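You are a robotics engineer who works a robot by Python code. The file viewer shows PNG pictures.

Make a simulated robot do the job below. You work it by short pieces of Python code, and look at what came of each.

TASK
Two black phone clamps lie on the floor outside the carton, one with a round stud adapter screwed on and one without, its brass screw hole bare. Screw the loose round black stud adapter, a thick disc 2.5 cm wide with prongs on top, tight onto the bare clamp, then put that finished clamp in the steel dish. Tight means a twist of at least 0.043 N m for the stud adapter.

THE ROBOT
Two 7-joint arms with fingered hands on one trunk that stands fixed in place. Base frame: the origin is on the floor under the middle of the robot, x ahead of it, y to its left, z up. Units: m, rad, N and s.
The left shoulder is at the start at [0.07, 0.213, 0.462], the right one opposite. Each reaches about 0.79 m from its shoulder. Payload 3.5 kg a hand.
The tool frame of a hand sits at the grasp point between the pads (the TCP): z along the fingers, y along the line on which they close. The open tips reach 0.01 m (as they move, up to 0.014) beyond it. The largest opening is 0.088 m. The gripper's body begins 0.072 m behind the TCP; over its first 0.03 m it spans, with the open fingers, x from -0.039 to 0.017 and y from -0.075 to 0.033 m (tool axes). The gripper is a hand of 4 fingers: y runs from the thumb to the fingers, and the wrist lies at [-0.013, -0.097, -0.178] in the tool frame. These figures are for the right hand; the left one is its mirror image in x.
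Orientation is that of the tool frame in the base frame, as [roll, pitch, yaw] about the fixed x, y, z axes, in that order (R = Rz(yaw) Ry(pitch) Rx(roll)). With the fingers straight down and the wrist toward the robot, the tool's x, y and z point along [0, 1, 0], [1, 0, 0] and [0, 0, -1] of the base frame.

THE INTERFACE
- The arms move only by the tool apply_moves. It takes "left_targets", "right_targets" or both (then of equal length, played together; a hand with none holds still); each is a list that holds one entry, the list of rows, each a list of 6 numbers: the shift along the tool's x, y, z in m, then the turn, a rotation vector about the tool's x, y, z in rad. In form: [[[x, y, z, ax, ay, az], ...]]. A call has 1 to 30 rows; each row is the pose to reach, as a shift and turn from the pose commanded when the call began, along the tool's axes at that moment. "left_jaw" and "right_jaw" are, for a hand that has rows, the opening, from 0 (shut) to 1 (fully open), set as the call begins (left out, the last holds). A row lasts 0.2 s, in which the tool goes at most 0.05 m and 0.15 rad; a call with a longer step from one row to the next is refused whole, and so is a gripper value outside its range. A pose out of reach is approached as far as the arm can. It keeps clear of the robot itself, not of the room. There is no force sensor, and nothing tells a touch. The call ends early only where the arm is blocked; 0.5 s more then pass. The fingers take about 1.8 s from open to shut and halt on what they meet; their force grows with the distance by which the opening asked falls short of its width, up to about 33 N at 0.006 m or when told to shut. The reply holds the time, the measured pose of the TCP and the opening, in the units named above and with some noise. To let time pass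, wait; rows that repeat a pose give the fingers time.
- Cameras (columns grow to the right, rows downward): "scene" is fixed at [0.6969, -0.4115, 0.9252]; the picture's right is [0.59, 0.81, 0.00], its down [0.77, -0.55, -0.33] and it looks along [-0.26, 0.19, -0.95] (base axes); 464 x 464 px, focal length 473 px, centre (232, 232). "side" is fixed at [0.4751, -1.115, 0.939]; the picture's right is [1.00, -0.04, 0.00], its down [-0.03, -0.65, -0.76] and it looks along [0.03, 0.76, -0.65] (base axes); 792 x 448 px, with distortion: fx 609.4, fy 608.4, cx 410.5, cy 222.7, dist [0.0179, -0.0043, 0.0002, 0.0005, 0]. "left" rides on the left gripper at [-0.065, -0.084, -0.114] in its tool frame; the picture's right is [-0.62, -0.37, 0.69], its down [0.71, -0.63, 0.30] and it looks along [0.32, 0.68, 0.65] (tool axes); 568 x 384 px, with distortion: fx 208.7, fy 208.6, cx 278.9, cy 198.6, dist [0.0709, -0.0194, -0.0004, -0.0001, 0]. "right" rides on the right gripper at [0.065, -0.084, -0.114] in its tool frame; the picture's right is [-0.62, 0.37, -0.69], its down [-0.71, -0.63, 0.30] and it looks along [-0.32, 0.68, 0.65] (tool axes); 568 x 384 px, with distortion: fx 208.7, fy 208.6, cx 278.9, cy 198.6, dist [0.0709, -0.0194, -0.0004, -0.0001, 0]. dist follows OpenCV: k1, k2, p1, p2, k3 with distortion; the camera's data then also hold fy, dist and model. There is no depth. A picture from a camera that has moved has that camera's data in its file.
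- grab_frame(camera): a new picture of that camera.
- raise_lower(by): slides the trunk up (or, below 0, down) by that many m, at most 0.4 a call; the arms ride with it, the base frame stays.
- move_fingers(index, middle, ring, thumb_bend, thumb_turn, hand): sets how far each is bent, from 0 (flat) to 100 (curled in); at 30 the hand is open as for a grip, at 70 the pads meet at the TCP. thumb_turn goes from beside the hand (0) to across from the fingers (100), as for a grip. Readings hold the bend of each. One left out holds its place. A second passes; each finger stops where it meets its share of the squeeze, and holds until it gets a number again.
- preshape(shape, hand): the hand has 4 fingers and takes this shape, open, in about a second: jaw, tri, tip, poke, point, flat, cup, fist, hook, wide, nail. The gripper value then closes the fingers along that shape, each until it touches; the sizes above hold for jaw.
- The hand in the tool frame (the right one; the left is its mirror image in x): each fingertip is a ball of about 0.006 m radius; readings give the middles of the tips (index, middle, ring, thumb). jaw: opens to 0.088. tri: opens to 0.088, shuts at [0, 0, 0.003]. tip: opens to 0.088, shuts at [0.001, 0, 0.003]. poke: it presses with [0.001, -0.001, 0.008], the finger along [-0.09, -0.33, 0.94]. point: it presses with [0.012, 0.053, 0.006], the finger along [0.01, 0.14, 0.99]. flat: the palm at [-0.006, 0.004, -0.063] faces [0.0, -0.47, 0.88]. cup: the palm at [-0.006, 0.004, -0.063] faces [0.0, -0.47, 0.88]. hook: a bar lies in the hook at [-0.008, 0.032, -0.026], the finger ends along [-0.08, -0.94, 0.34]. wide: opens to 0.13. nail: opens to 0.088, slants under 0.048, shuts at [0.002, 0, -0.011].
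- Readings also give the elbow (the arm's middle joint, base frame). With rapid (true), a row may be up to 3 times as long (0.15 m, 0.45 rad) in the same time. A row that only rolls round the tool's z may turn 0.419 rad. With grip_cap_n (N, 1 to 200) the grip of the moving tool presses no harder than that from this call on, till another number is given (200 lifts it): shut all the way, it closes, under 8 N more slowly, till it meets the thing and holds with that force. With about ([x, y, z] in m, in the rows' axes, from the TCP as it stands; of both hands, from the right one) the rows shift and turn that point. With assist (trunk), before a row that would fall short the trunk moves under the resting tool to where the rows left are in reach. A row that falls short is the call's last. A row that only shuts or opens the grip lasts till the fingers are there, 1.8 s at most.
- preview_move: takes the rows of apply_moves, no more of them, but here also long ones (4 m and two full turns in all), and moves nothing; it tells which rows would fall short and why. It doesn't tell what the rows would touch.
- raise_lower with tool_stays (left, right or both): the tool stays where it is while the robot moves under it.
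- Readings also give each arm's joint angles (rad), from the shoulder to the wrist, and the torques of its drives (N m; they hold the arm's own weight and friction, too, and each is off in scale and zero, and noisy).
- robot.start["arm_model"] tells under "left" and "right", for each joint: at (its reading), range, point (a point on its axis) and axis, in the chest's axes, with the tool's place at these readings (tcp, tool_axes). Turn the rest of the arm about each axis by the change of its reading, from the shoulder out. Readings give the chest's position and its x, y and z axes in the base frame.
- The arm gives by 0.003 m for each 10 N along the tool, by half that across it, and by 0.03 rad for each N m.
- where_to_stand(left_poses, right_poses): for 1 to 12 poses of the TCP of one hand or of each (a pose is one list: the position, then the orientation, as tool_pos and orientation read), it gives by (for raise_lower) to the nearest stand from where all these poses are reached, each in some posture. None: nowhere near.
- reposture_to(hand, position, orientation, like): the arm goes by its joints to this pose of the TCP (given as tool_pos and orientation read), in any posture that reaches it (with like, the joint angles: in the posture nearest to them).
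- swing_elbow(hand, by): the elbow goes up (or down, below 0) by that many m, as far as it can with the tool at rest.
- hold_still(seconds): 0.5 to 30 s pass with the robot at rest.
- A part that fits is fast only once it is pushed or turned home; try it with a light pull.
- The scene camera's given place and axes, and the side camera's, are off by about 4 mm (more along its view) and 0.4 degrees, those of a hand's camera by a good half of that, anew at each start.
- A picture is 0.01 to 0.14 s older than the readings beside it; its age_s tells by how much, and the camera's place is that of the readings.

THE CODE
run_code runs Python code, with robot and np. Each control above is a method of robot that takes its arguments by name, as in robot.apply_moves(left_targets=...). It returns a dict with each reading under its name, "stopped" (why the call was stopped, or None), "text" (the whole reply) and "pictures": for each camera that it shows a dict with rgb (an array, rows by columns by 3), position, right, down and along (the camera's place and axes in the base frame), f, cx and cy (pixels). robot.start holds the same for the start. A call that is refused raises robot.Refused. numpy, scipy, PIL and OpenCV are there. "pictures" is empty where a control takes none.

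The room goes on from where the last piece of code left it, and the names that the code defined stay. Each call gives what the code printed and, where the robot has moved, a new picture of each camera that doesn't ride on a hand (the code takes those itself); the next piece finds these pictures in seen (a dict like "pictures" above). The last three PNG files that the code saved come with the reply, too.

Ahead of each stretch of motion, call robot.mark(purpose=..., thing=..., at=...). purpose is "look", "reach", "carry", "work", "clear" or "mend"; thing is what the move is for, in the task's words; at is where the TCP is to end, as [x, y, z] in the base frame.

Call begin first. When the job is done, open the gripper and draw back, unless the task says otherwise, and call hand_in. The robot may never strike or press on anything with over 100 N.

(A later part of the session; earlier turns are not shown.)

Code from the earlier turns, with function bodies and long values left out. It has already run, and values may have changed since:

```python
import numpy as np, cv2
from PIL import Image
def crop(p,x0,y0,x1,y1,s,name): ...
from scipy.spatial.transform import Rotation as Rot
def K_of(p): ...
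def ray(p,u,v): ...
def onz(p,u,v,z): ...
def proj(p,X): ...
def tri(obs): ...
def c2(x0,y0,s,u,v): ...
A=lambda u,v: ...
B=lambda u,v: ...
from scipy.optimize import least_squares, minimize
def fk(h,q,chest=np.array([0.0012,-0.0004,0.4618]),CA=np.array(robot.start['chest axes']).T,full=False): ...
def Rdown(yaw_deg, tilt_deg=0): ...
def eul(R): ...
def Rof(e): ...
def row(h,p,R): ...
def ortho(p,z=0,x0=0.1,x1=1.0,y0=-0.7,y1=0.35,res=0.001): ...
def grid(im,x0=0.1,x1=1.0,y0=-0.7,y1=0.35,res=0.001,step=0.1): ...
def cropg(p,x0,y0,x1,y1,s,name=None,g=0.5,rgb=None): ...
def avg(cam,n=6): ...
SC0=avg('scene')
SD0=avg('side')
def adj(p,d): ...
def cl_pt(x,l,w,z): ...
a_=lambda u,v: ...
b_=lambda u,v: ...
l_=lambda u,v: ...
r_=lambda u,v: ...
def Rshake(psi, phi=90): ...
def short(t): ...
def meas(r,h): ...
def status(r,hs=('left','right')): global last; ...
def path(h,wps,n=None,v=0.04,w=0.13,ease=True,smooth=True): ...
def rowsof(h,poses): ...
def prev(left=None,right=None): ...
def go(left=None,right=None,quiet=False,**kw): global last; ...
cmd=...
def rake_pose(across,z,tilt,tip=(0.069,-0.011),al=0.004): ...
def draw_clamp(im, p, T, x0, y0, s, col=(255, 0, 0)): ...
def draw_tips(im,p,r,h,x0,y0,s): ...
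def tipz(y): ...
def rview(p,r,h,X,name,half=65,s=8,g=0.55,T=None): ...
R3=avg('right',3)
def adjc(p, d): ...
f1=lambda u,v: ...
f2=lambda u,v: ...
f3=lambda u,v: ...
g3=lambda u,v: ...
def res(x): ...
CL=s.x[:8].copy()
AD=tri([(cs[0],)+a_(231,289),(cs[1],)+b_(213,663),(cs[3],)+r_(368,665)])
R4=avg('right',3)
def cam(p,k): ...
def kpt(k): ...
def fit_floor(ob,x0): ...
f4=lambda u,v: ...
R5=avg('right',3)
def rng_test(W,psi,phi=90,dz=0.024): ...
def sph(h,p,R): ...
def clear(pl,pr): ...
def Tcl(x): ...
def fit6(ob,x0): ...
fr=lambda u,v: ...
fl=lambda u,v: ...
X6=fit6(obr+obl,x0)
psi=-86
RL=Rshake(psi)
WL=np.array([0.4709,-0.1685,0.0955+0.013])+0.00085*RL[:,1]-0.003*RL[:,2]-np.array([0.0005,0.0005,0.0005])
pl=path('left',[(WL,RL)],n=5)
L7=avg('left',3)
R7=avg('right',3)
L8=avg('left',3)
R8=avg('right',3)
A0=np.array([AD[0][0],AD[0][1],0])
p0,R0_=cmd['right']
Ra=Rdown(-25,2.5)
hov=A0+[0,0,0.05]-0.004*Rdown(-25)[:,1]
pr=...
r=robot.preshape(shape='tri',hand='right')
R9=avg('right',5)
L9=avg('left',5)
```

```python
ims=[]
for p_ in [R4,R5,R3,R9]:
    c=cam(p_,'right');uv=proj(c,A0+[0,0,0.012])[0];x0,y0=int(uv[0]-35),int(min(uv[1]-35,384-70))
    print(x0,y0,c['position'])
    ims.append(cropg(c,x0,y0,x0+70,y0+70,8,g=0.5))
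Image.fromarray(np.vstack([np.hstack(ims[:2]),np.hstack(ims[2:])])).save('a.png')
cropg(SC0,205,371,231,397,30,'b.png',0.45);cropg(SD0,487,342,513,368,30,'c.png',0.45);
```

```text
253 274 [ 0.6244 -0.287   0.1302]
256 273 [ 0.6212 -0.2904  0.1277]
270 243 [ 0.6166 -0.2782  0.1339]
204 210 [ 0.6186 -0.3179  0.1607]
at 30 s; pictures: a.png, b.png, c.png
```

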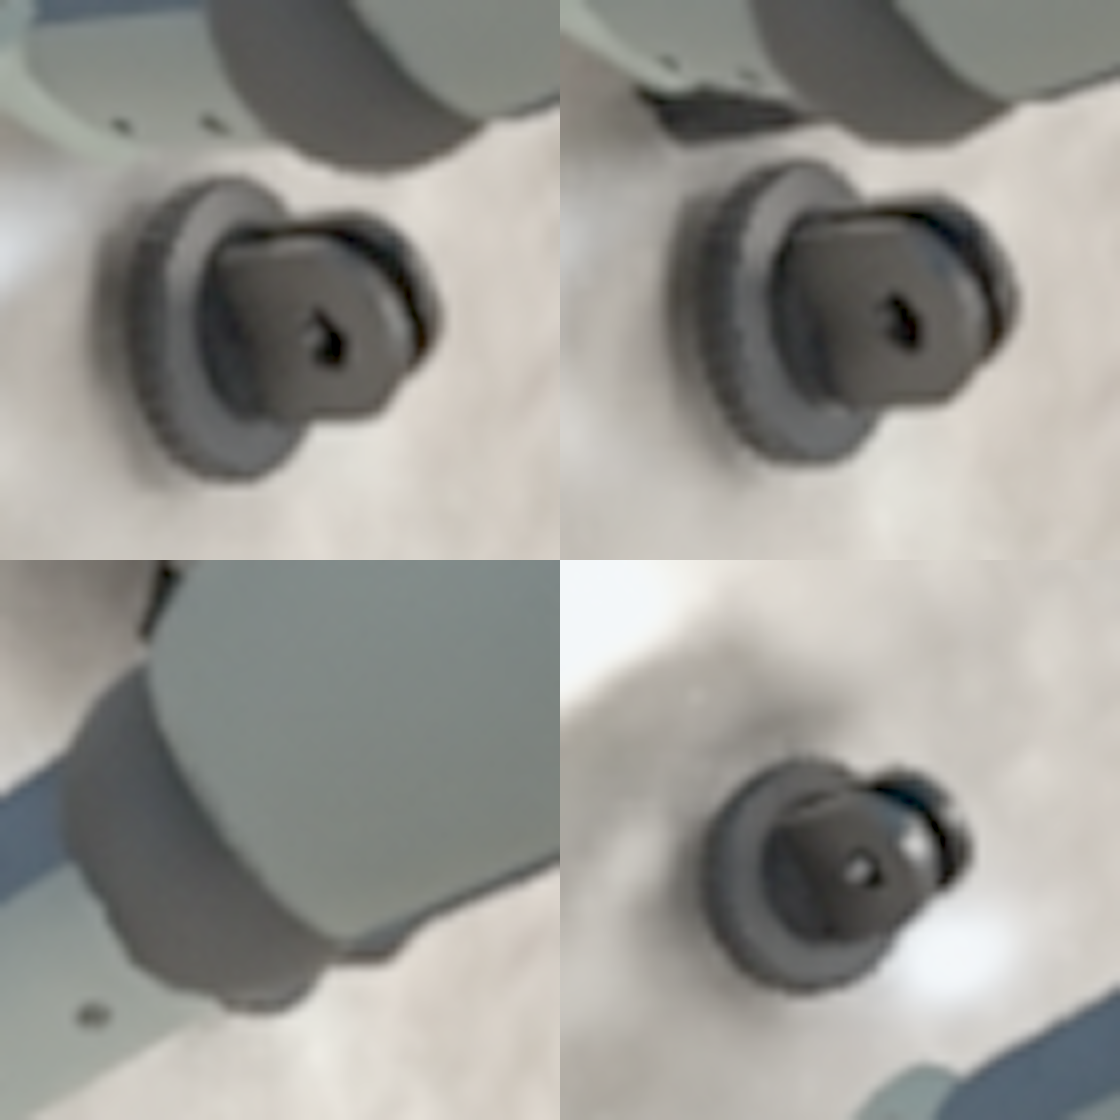

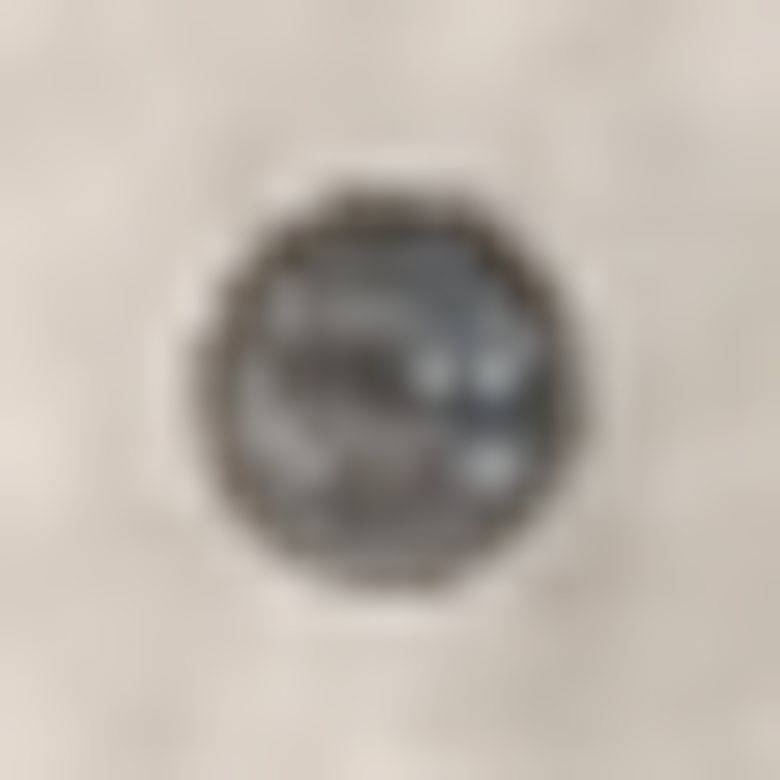

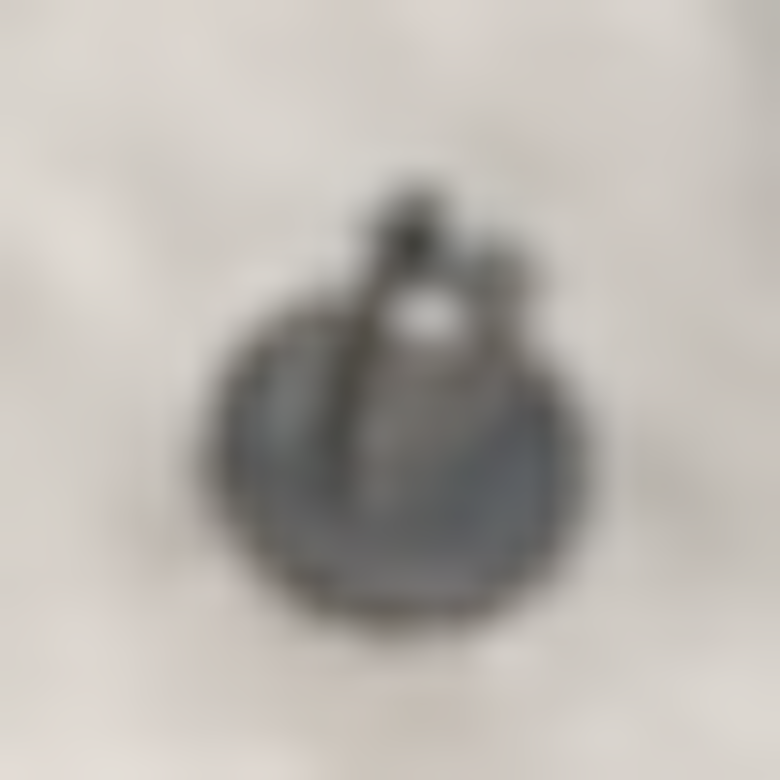

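```python
TH=np.linspace(0,2*np.pi,90,endpoint=False)
def circ(r,z): return np.stack([r*np.cos(TH),r*np.sin(TH),np.full_like(TH,z)],1)
def hulld(uv,pts):
    h=cv2.convexHull(uv.astype(np.float32),returnPoints=False)[:,0];H=uv[h]
    e=np.roll(H,-1,0)-H;n=np.stack([e[:,1],-e[:,0]],1);n/=np.linalg.norm(n,axis=1)[:,None]+1e-12
    if ((H.mean(0)-H)*n).sum(1).mean()>0:n=-n
    return (np.einsum('pkc,kc->pk',np.array(pts)[:,None]-H[None],n)).max(1)
s5=[c2(256,273,8,u-560,v) for u,v in [(700,300),(708,240),(735,195),(770,167),(803,158),(835,170),(858,198),(705,360),(730,420),(765,456),(805,466),(850,453),(878,420)]]
t5=[c2(256,273,8,u-560,v) for u,v in [(733,310),(738,250),(741,370)]]
s9=[c2(204,210,14,u,v) for u,v in [(250,560),(262,640),(300,705),(370,750),(440,758),(520,738),(580,690),(265,490),(320,405),(380,355),(440,343),(500,365)]]
t9=[c2(204,210,14,u,v) for u,v in [(280,560)]]
ssd=[c2(487,342,30,u,v) for u,v in [(195,470),(230,350),(290,295),(215,540),(300,620),(400,642),(500,618),(570,555),(598,470),(570,380)]]
c5,c9=cam(R5,'right'),cam(R9,'right');csd=cam(SD0,'side')
def f(x):
    o=np.r_[x[:2],0];D=np.vstack([circ(x[2],x[3]),circ(x[2],x[4])])+o;Tp=circ(x[2],x[4])+o
    return np.r_[hulld(proj(c5,D),s5),hulld(proj(c5,Tp),t5),hulld(proj(c9,D),s9),hulld(proj(c9,Tp),t9),hulld(proj(csd,D+[x[5],x[6],0]),ssd),x[5]/0.004,x[6]/0.004]
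s=least_squares(f,[0.674,-0.4165,0.0125,0.004,0.008,0,0],x_scale=0.001,diff_step=1e-4);print(s.x,s.fun.round(1))
xa=s.x
def f2(x):
    return np.r_[f([x[0],x[1],x[2],z0,x[3],x[4],x[5]])]
for z0 in [0,0.002,0.004,0.006]:
    s=least_squares(f2,[0.674,-0.4165,0.0125,z0+0.004,0,0],x_scale=0.001,diff_step=1e-4);print(z0,s.x,s.cost)
```

```text
[ 0.6719 -0.4162  0.0121  0.0052  0.009   0.0007 -0.0028] [-0.1  0.  -0.4  0.3  0.8  0.3 -0.4 -0.  -0.3 -0.3 -0.  -0.5 -0.4 -0.5
 -0.5 -0.3  0.2  0.6  0.7  0.4  0.2  0.3  0.2 -0.4 -0.8  0.3  0.1 -0.6
  0.6  0.  -0.1  0.2  0.1  0.3  0.2 -0.  -0.   0.2  0.1  0.2 -0.7]
0 [ 0.6736 -0.42    0.0123  0.0051  0.      0.0042] 10.79006329217521
0.002 [ 0.6729 -0.4186  0.0122  0.0065  0.0003  0.0015] 5.986359918979054
0.004 [ 0.6723 -0.4171  0.0121  0.0081  0.0005 -0.0012] 3.3446113282239587
0.006 [ 0.6716 -0.4156  0.012   0.0096  0.0008 -0.0039] 3.0727943537789586
at 30 s; pictures: none, as the robot has not moved
```

```python
def prong_pts(ang,hw,ht,zc,zb):
    n=np.array([np.cos(ang),np.sin(ang),0]);t=np.array([-np.sin(ang),np.cos(ang),0]);a=np.linspace(0,np.pi,30)
    prof=np.vstack([np.stack([hw*np.cos(a),zc+hw*np.sin(a)],1),[[-hw,zb],[hw,zb]]])
    return np.vstack([prof[:,:1]*t+prof[:,1:]*[0,0,1]+s*ht*n for s in (-1,1)])
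p5=[c2(256,273,8,u-560,v) for u,v in [(935,195),(970,210),(1000,245),(1018,295),(1008,335),(965,392),(930,407),(890,408)]]
p9=[c2(204,210,14,u,v) for u,v in [(595,362),(650,385),(700,440),(722,505),(705,555),(620,630)]]
psd=[c2(487,342,30,u,v) for u,v in [(415,180),(365,215),(535,260)]]
def f3(x):
    o=np.r_[x[:2],0];Pp=prong_pts(x[7],x[8],x[9],x[10],0.012)+o
    hole=o+[0,0,x[10]]-x[9]*np.array([np.cos(x[7]),np.sin(x[7]),0])
    return np.r_[f(x[:7]),hulld(proj(c5,Pp),p5),hulld(proj(c9,Pp),p9),0.5*hulld(proj(csd,Pp+[x[5],x[6],0]),psd),proj(c5,hole)[0]-c2(256,273,8,340,323),proj(c9,hole)[0]-c2(204,210,14,527,543)]
s=least_squares(f3,np.r_[xa,np.radians(-44),0.0075,0.0047,0.02],x_scale=[0.001]*7+[0.05]+[0.001]*3,diff_step=1e-4);print(s.x,np.degrees(s.x[7]),s.fun.round(1))
XA=s.x.copy()
def draw_ad(im,c,T,x0,y0,s,ang=None):
    def pl(X,col,closed=True):
        uv=proj(c,T(X));cv2.polylines(im,[np.round(((uv-[x0,y0]+.5)*s-.5)*16).astype(np.int32)],closed,col,1,cv2.LINE_AA,4)
    pl(circ(XA[2],XA[3]),(255,0,0));pl(circ(XA[2],XA[4]),(255,0,0));pl(circ(0.003,0),(0,255,0))
    Pp=prong_pts(XA[7] if ang is None else ang,XA[8],XA[9],XA[10],0.012);pl(Pp[:32],(0,255,255));pl(Pp[32:],(0,255,255))
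ims=[]
for c,x0,y0 in [(c5,256,273),(c9,204,210)]:
    im=cropg(c,x0,y0,x0+70,y0+70,10,g=0.5);draw_ad(im,c,lambda X:X+np.r_[XA[:2],0],x0,y0,10);ims.append(im)
Image.fromarray(np.hstack(ims)).save('a.png')
```

```text
[ 0.6717 -0.4157  0.012   0.0058  0.0095  0.0008 -0.0037 -0.7653  0.007
  0.0042  0.0219] -43.84819430962853 [-0.1  0.1 -0.4  0.3  0.8  0.2 -0.5  0.  -0.2 -0.3  0.  -0.5 -0.4 -0.4
 -0.4 -0.3  0.   0.4  0.6  0.4  0.3  0.4  0.4 -0.6 -0.9  0.2  0.1 -0.5
  0.4  0.  -0.1  0.2  0.2  0.3  0.2  0.   0.   0.3  0.1  0.2 -0.9  0.3
  0.5  0.3  0.3 -0.2  0.3 -0.3 -0.3 -0.3 -0.5 -0.4 -0.1  0.1  0.1  0.
 -0.   0.  -0.1  0.2  0.7 -0.3]
at 30 s; pictures: a.png
```

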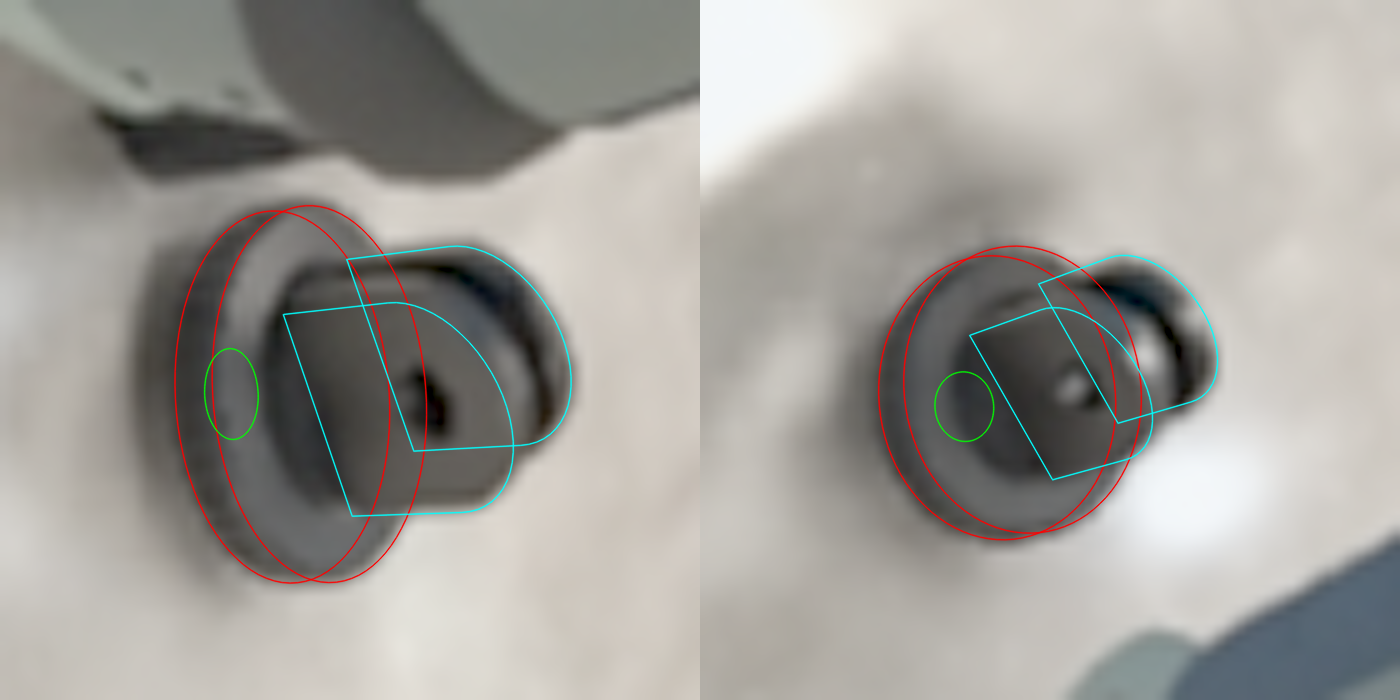

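```python
A0=np.r_[XA[:2],0];yawA=np.degrees(XA[7])
for tilt in [0,1,2,3]:
    R=Rdown(yawA,tilt);p=A0+[0,0,0.0195]-R@[0,0,0.003]
    print(tilt,np.linalg.norm(p+R@[-0.013,-0.097,-0.178]-[0.07,-0.2127,0.4385]),short(prev(right=[(p,R)]))[:100])
tilt=2.0
R=Rdown(yawA,tilt);pA=A0+[0,0,0.0195]-R@[0,0,0.003];RA=R
pr=path('right',[(pA-np.array([0.0012,0.0006,0.001]),RA)],n=7)
print(short(prev(right=pr)))
```

```text
0 0.5924097873236454 every row is in reach
1 0.5905745380687072 every row is in reach
2 0.5888021990443509 every row is in reach
3 0.5870938822557128 every row is in reach
every row is in reach
at 30 s; pictures: scene, side
```

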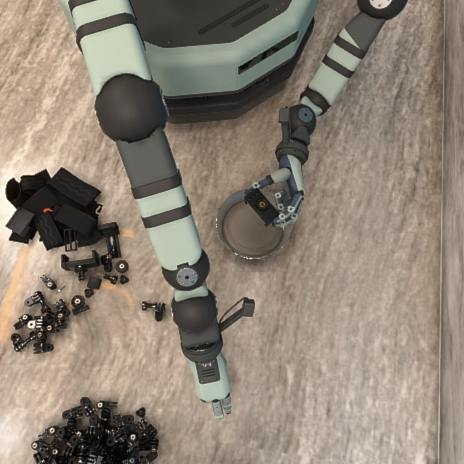

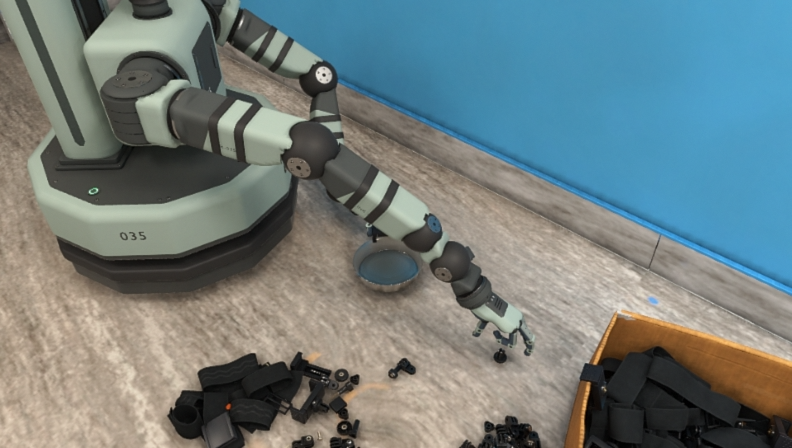

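```python
RA=Rdown(yawA,0.3);pA=A0+[0,0,0.0195]-RA@[0,0,0.003]
pr=path('right',[(pA-np.array([0.0012,0.0006,0.001]),RA)],n=8)
robot.mark(purpose='reach',thing='stud adapter',at=[float(x) for x in pA])
r=go(right=pr,right_jaw=0.26,grip_cap_n=12)
print(pA)
R10=avg('right',5);c=cam(R10,'right')
uv=proj(c,pA)[0];x0,y0=int(uv[0]-45),int(uv[1]-40);print(x0,y0)
im=cropg(c,x0,y0,x0+80,y0+80,12,g=0.5);draw_ad(im,c,lambda X:X+A0,x0,y0,12);draw_tips(im,c,r,'right',x0,y0,12);Image.fromarray(im).save('b.png')
cropg(avg('side',4),470,320,530,375,16,'a.png',0.5);
```

```text
t 32.3 stopped None
  right pos [ 0.6732 -0.4172  0.0219] err mm [ 2.7 -0.9  0.4] rot err [0.0004 0.0005 0.0035] open 0.0217 bend [62.0, 62.0, 96.0, 60.0, 100.0]
    q [1.253, 0.211, -0.101, 0.202, 0.236, -0.499, 0.464] tau [24.65, 0.75, -0.51, -6.22, 0.3, 0.35, 0.07] 
    tips [[0.0069, 0.0153, 0.003], [-0.007, 0.015, 0.0027], [-0.0214, -0.0053, -0.0472], [0.0003, -0.016, 0.0028]]
[ 0.6717 -0.4157  0.0225]
222 197
at 32 s; pictures: scene, side, b.png, a.png
```

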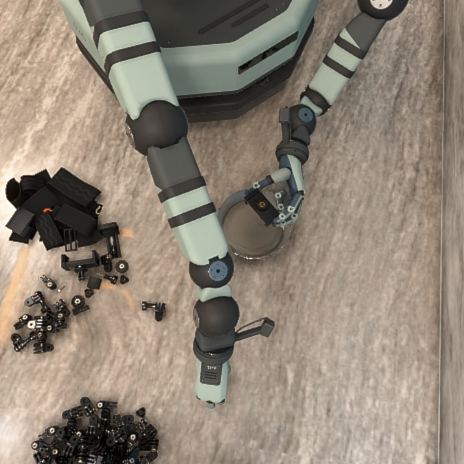

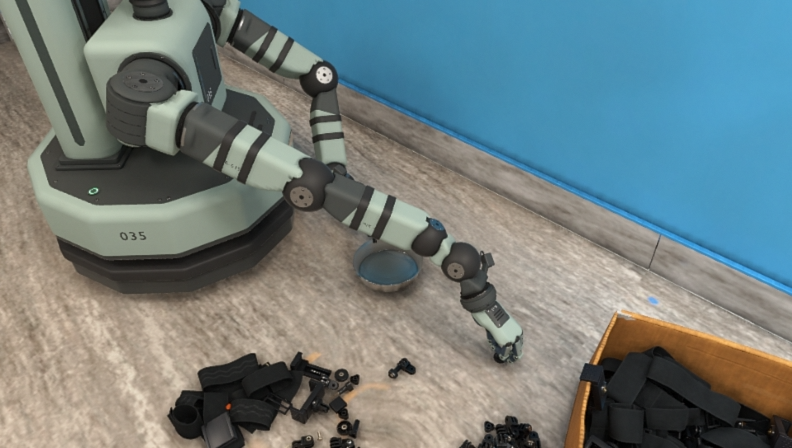

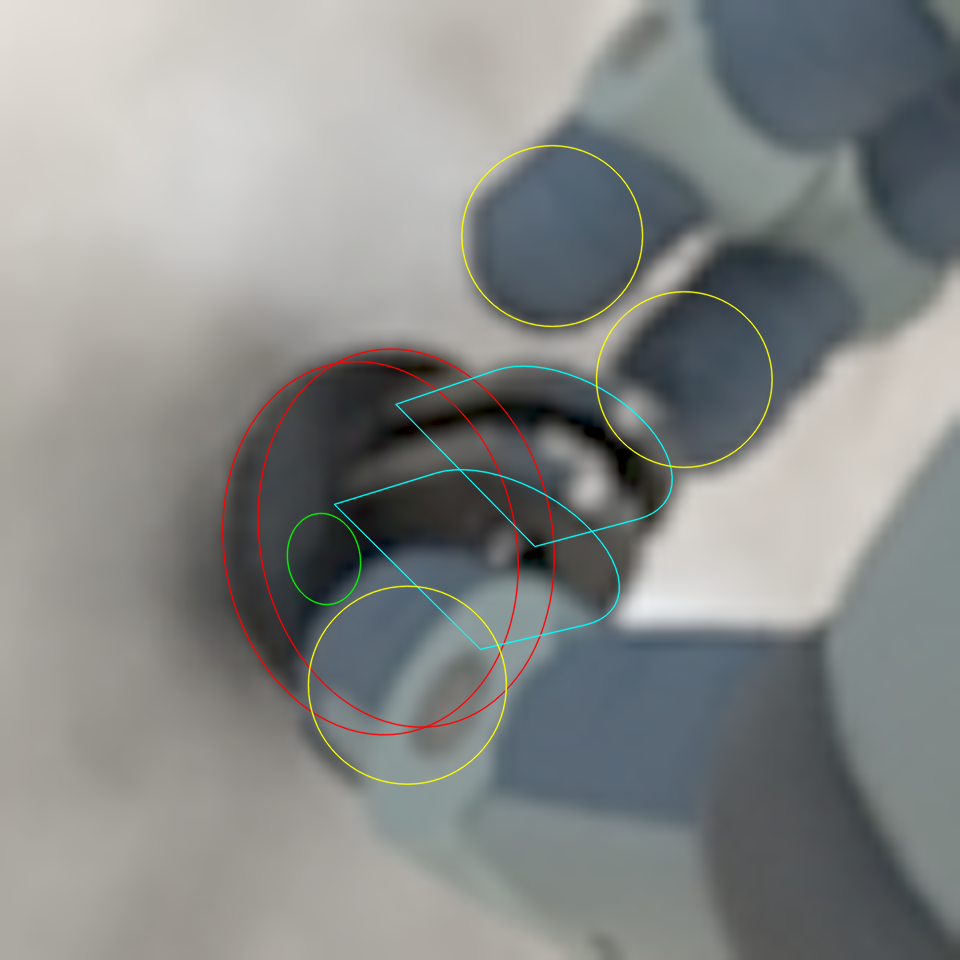

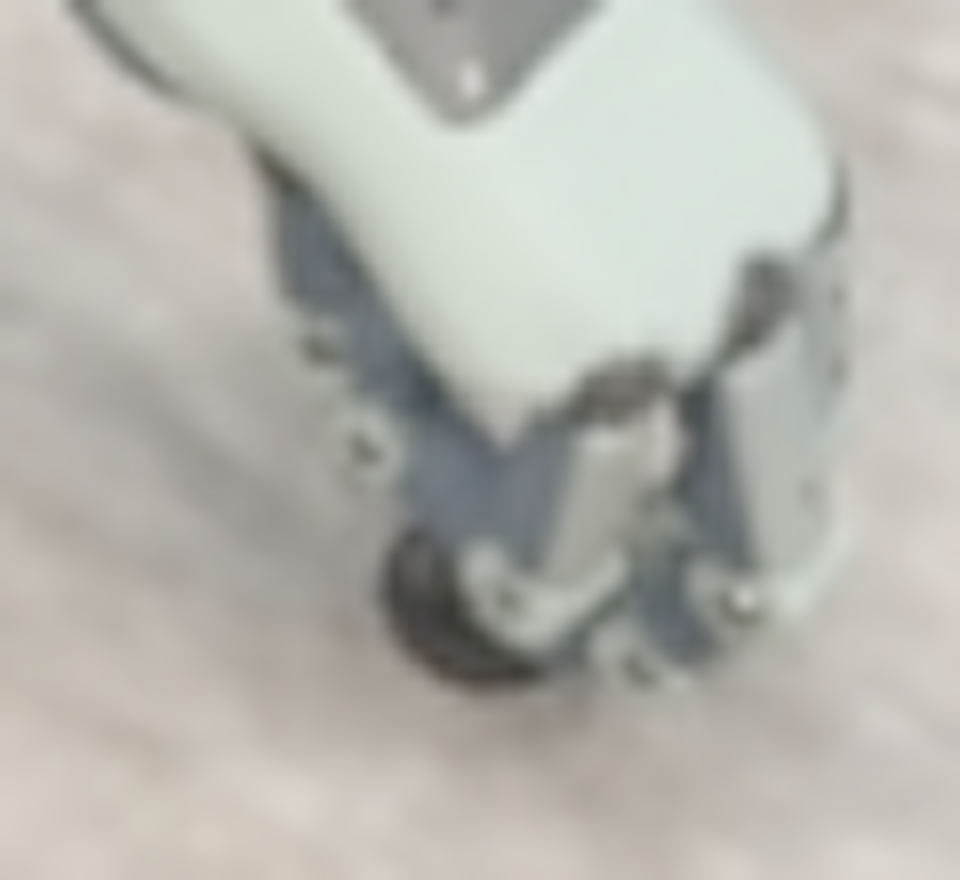

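```python
p=cmd['right'][0]-0.0017*RA[:,1]+[0,0,0.0003]
r=go(right=[(p,RA)])
pm,Rm=meas(r,'right');print('adapter in tool',Rm.T@(A0+[0,0,0.0195]-pm))
```

```text
t 33.6 stopped None
  right pos [ 0.6709 -0.4157  0.0221] err mm [ 1.7 -0.6  0.3] rot err [ 0.0011  0.0026 -0.0045] open 0.0222 bend [60.0, 60.0, 95.0, 60.0, 100.0]
    q [1.314, 0.197, -0.175, 0.335, 0.19, -0.447, 0.553] tau [25.02, 0.67, -0.72, -5.83, 0.55, 0.32, -0.01] 
    tips [[0.0071, 0.0166, 0.0025], [-0.007, 0.0167, 0.0028], [-0.0214, -0.0053, -0.0472], [0.0, -0.0188, 0.0037]]
adapter in tool [0.0006 0.0005 0.0026]
at 34 s; pictures: scene, side
```

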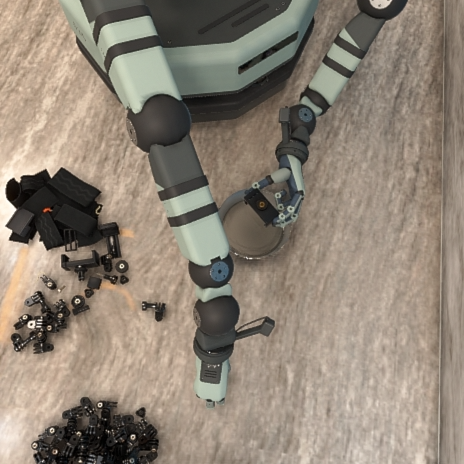

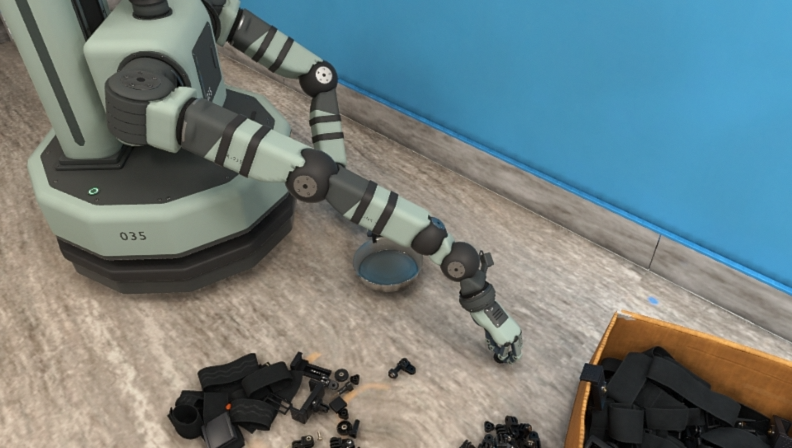

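```python
p=cmd['right'][0]+0.0006*RA[:,1]
r=go(right=[(p,RA)]*6,right_jaw=0.0,grip_cap_n=7)
pm,Rm=meas(r,'right');print('adapter in tool',Rm.T@(A0+[0,0,0.0195]-pm))
R11=avg('right',5);c=cam(R11,'right')
uv=proj(c,pA)[0];x0,y0=int(uv[0]-45),int(uv[1]-40);print(x0,y0)
im=cropg(c,x0,y0,x0+80,y0+80,12,g=0.5);draw_ad(im,c,lambda X:X+A0,x0,y0,12);draw_tips(im,c,r,'right',x0,y0,12);Image.fromarray(im).save('b.png')
```

```text
t 36.0 stopped None
  right pos [ 0.6711 -0.4155  0.0222] err mm [1.4 0.  0.4] rot err [ 0.0011  0.0026 -0.0045] open 0.0043 bend [67.0, 68.0, 100.0, 68.0, 100.0]
    q [1.312, 0.197, -0.175, 0.335, 0.19, -0.445, 0.553] tau [24.8, 0.72, -0.91, -6.18, 0.47, 0.28, 0.05] 
    tips [[0.0076, 0.0092, 0.0026], [-0.0075, 0.0075, 0.0027], [-0.0206, -0.0049, -0.0539], [-0.0003, -0.0089, 0.0027]]
adapter in tool [0.0003 0.0005 0.0027]
223 193
at 36 s; pictures: scene, side, b.png
```

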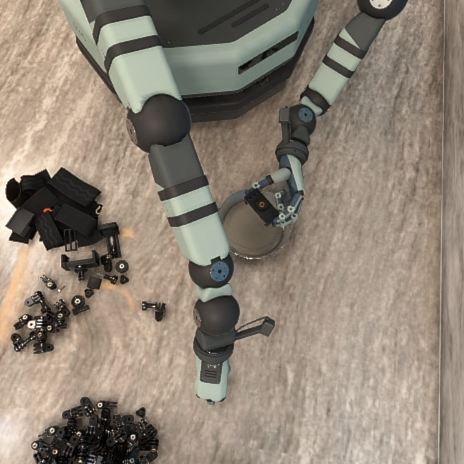

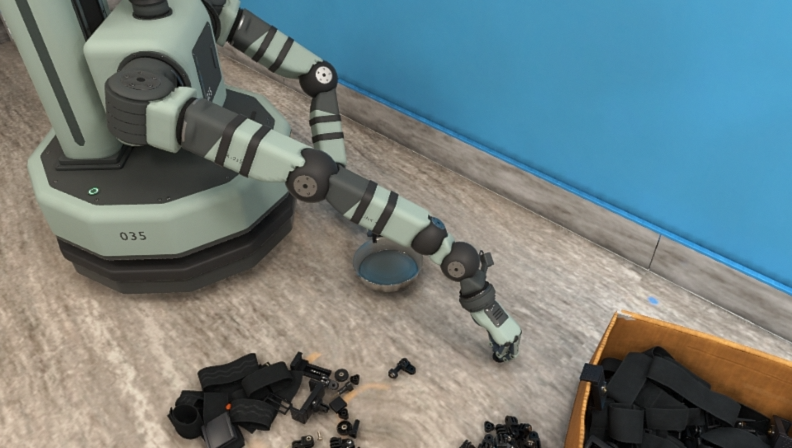

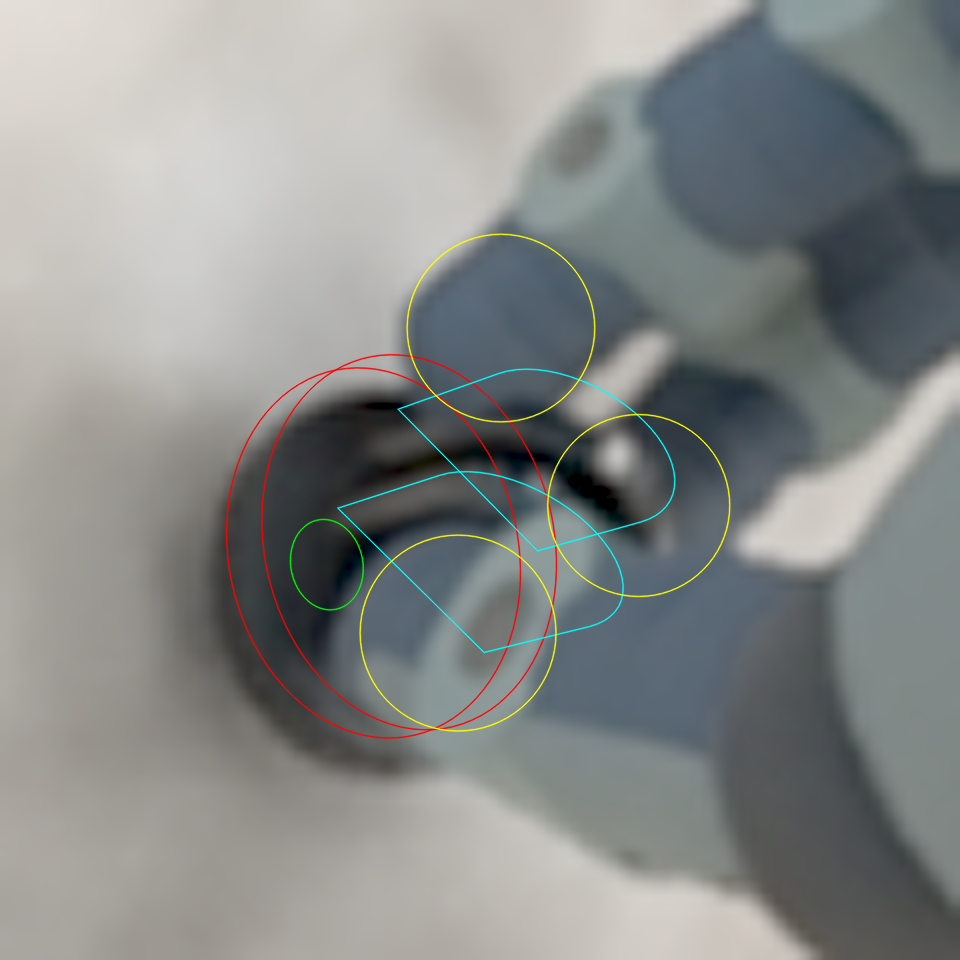

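```python
L11=avg('left',6);cl=cam(L11,'left')
fl=lambda u,v:c2(223,173,8,u,v)
obl=[(cl,'hole',fl(667,411)),(cl,(1,-1,1),fl(398,178)),(cl,(1,-1,0),fl(245,357)),(cl,(1,1,1),fl(592,262)),(cl,(-1,1,1),fl(937,765)),(cl,(-1,-1,1),fl(718,735))]
X7=fit6(obl,X6)
print('hole',Tcl(X7)(0,0,CL[7]))
im=cropg(cl,223,173,353,303,8,g=0.5);draw_clamp(im,cl,Tcl(X7),223,173,8);Image.fromarray(im).save('a.png')
cropg(cl,285,205,325,245,24,'b.png',0.5)
S11=avg('scene',6);cs=cam(S11,'scene');im=cropg(cs,235,175,295,235,16,g=0.5);draw_clamp(im,cs,Tcl(X7),235,175,16);Image.fromarray(im).save('c.png')
```

```text
[ 0.471  -0.1713  0.0939] euler deg [-0.8435  0.89    3.7095] axis [0.0145 0.0157 0.9998] 
 [[ 0.8 -0.7  0.4 -0.3 -0.  -0.2]
 [ 0.9 -0.2  0.  -0.4  0.2 -0.5]]
hole [ 0.4714 -0.1708  0.1239]
at 36 s; pictures: a.png, b.png, c.png
```

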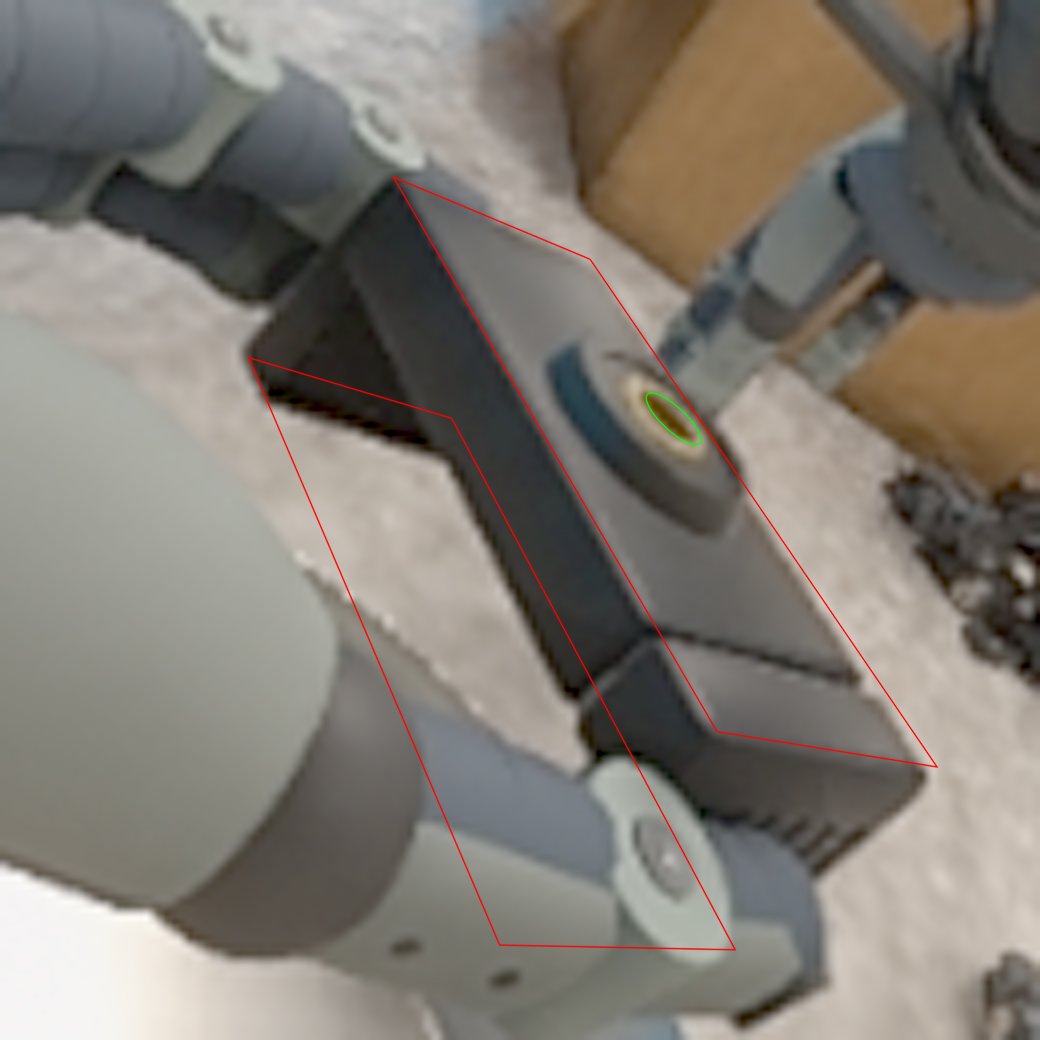

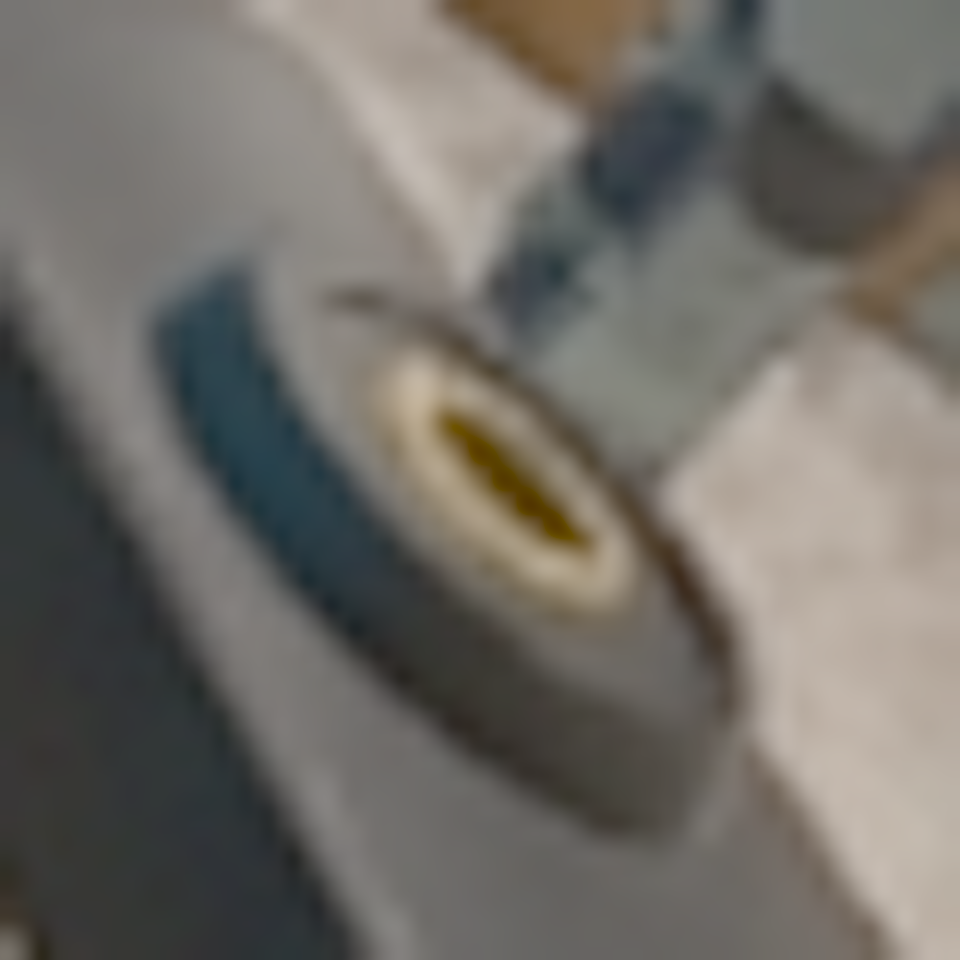

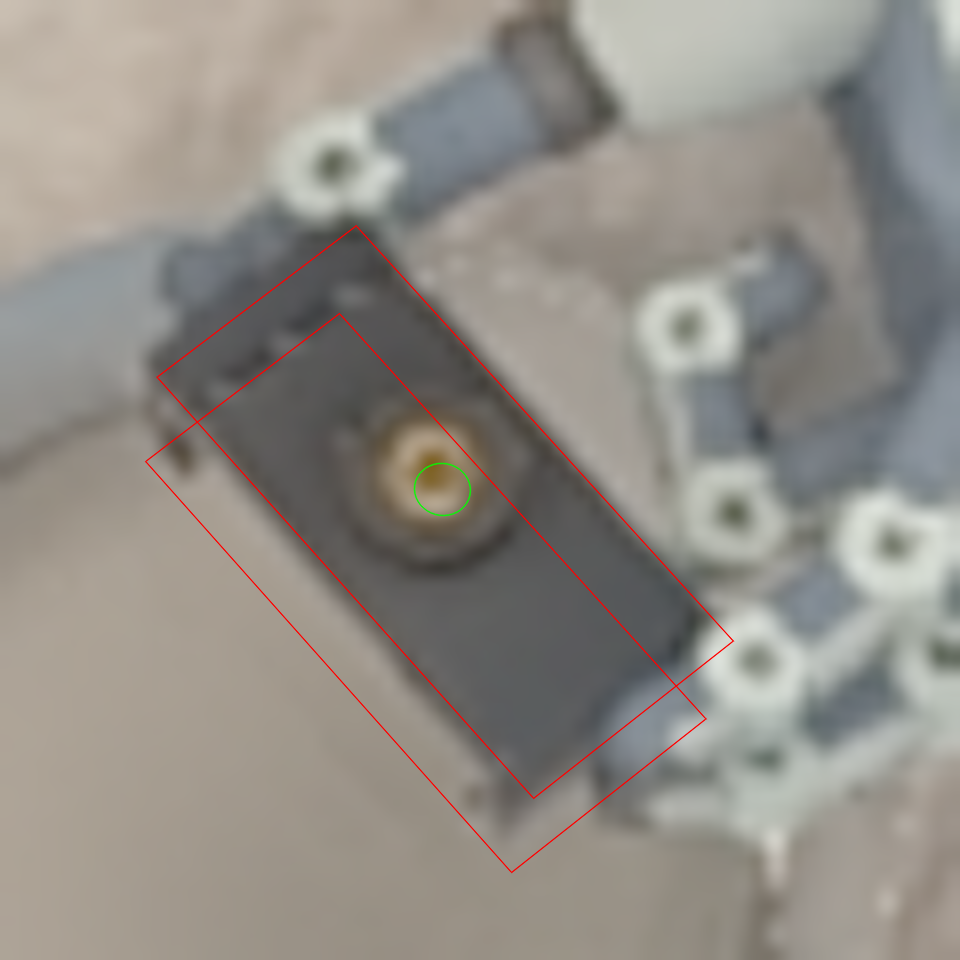

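```python
H0=Tcl(X7)(0,0,CL[7]);tipT=np.array([0.0003,-0.002,0.0222])
Rs=Rdown(115);ps=H0+[0,0,0.011]-Rs@tipT-np.array([0.0012,0.0004,0.0006])
p0,R0_=cmd['right']
lift=[(p0+[0,0,0.004],R0_),(p0+[-0.001,0.0005,0.014],R0_),(p0+[-0.004,0.002,0.03],R0_)]
sv=cmd['right'];cmd['right']=lift[-1]
pr=lift+path('right',[(np.array([0.60,-0.34,0.14]),Rdown(5)),(np.array([0.50,-0.21,0.18]),Rdown(80)),(ps,Rs)],n=23,w=0.14)
cmd['right']=sv
print(short(prev(right=pr)),[clear(cmd['left'],b)[0] for b in pr[10:]])
print(max(Rot.from_matrix(pr[i][1].T@pr[i+1][1]).magnitude() for i in range(len(pr)-1)))
print(short(prev(right=pr[::2]+[pr[-1]]+[(ps-[0,0,0.012],Rdown(y)) for y in range(115,-90,-20)])))
```

```text
every row is in reach [0.167, 0.172, 0.173, 0.156, 0.139, 0.124, 0.11, 0.098, 0.088, 0.081, 0.075, 0.069, 0.063, 0.057, 0.05, 0.048]
0.1320209092315293
every row is in reach
at 36 s; pictures: scene, side
```

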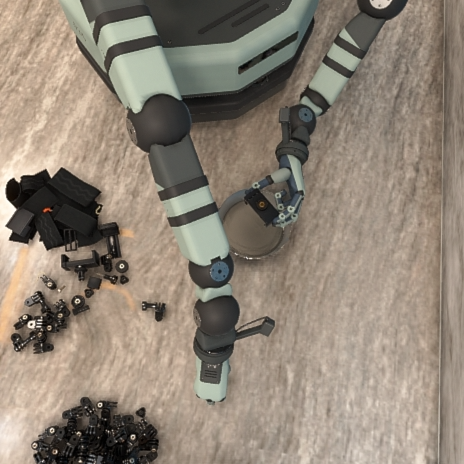

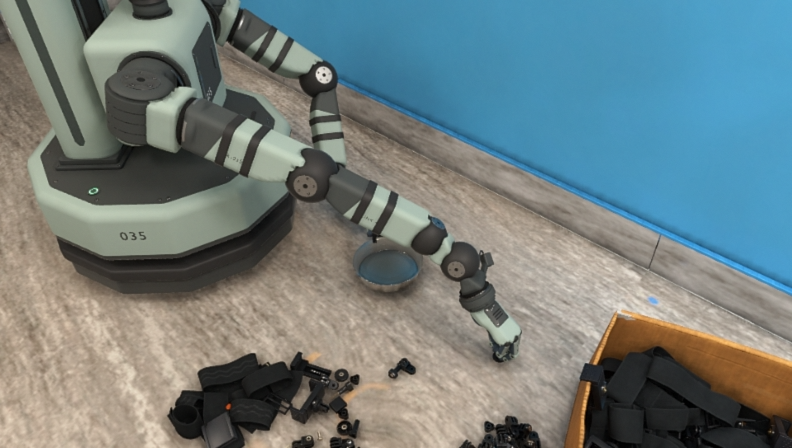

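```python
robot.mark(purpose='carry',thing='stud adapter',at=[float(x) for x in ps])
r=go(right=pr);status(r,['left'])
L12=avg('left',6);R12=avg('right',6);cl=cam(L12,'left');cr=cam(R12,'right')
vl=rview(cl,None,'left',H0+[0,0,0.014],'a.png',half=40,s=12,g=0.5)
vr=rview(cr,None,'left',H0+[0,0,0.014],'b.png',half=40,s=12,g=0.5)
```

```text
t 42.2 stopped None
  right pos [ 0.4708 -0.1689  0.1568] err mm [1.1 0.4 0.3] rot err [ 0.0033  0.0037 -0.0027] open 0.0035 bend [67.0, 68.0, 100.0, 68.0, 100.0]
    q [1.979, 0.03, -0.356, 1.36, -1.201, -0.691, -1.44] tau [21.96, -0.16, -0.74, -3.95, -0.88, 0.0, 0.08] 
    tips [[0.0082, 0.0087, 0.0038], [-0.0075, 0.0075, 0.0027], [-0.0219, -0.0037, -0.0544], [0.0001, -0.0087, 0.0034]]
t 42.2 stopped None
  left pos [ 0.4712 -0.1644  0.1085] err mm [0.2 1.5 0.5] rot err [ 0.0037 -0.0009 -0.002 ] open 0.0645 bend [44.0, 45.0, 100.0, 37.0, 99.0]
    q [1.023, 0.058, 0.803, 1.211, -1.018, 0.375, -0.3] tau [12.27, -1.24, 4.27, 0.31, -1.36, -0.01, -0.05] 
    tips [[-0.0074, 0.0342, 0.0034], [0.0075, 0.0342, 0.0035], [0.0209, -0.004, -0.0549], [-0.0003, -0.041, 0.0028]]
a.png x0,y0,s 279 171 12
b.png x0,y0,s 210 202 12
at 42 s; pictures: scene, side, a.png, b.png
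```

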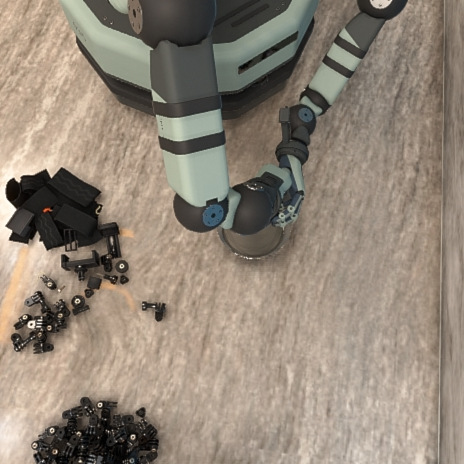

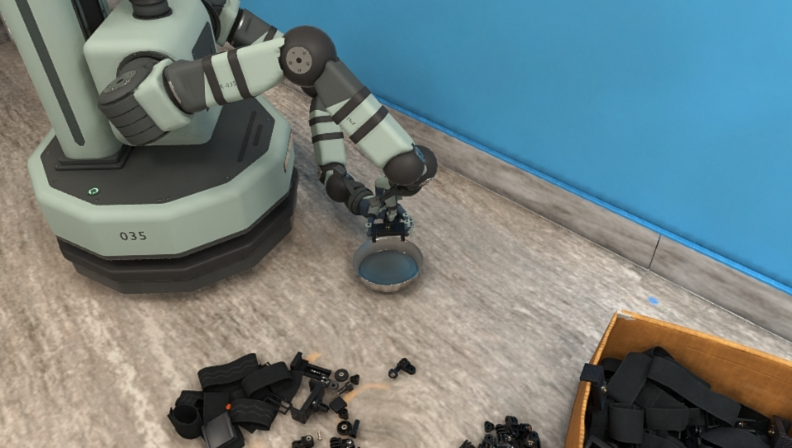

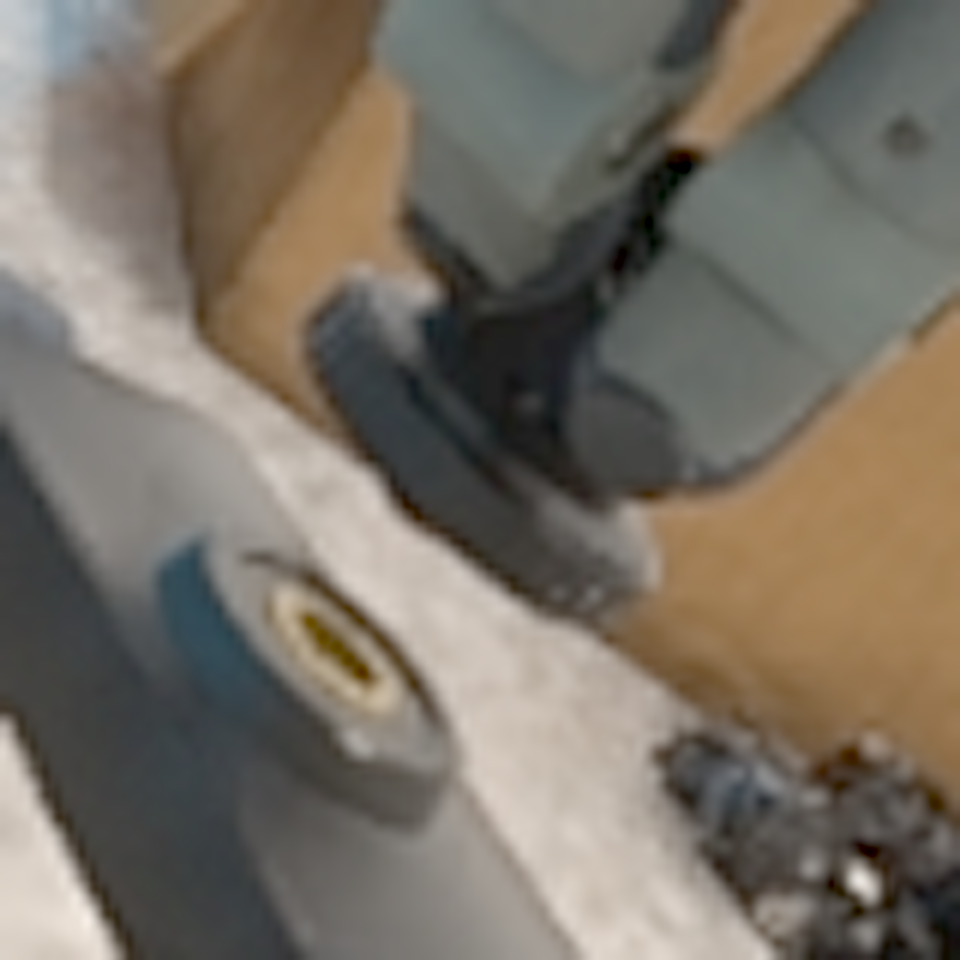

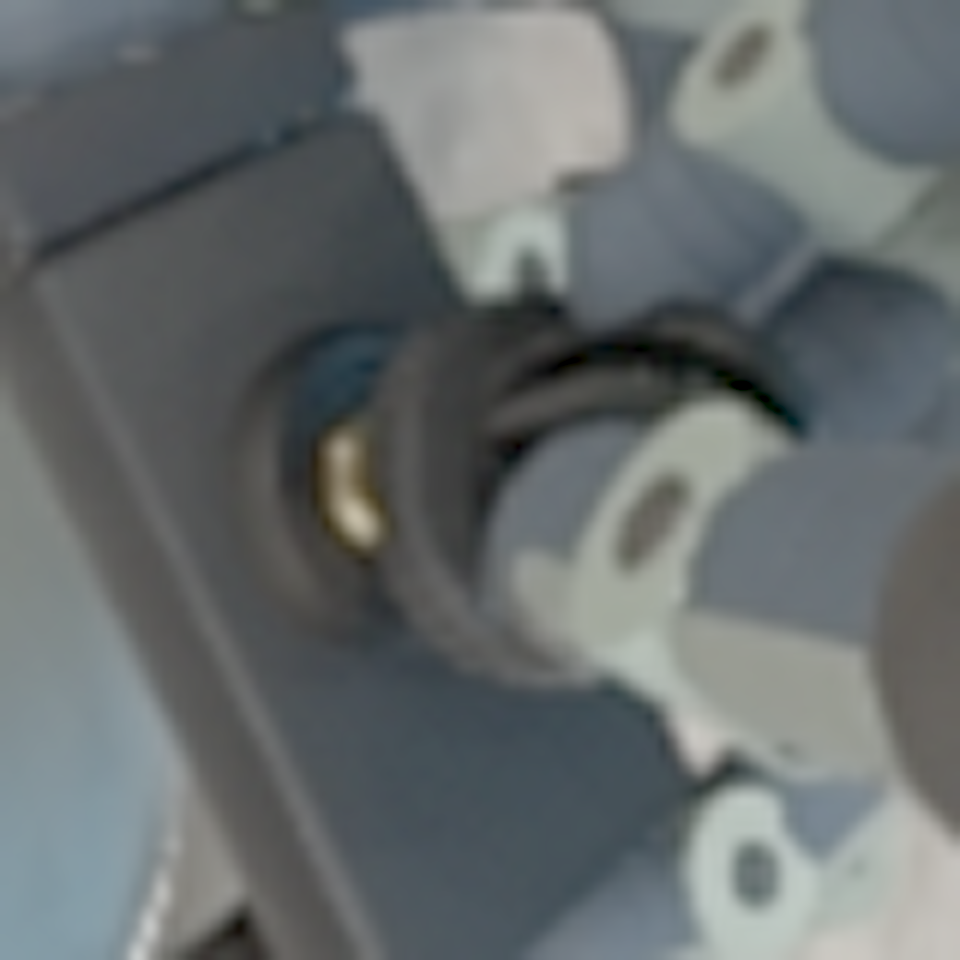

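```python
pm,Rm=meas(r,'right')
# adapter pose guess: origin at stud tip
Ra_=Rm@RA.T;oa=pm+Rm@tipT
Ta=lambda X:oa+X@Ra_.T
a=cropg(cl,295,185,343,233,20,g=1.0);b=cropg(cl,295,185,343,233,20,g=0.5);draw_ad(b,cl,Ta,295,185,20)
Image.fromarray(np.hstack([a,b])).save('a.png')
b=cropg(cr,222,215,282,275,16,g=0.45);draw_ad(b,cr,Ta,222,215,16);draw_clamp(b,cr,Tcl(X7),222,215,16);Image.fromarray(b).save('b.png')
SD12=avg('side',6);cropg(SD12,360,195,420,250,16,'c.png',0.5);
```

```text
at 42 s; pictures: a.png, b.png, c.png
```

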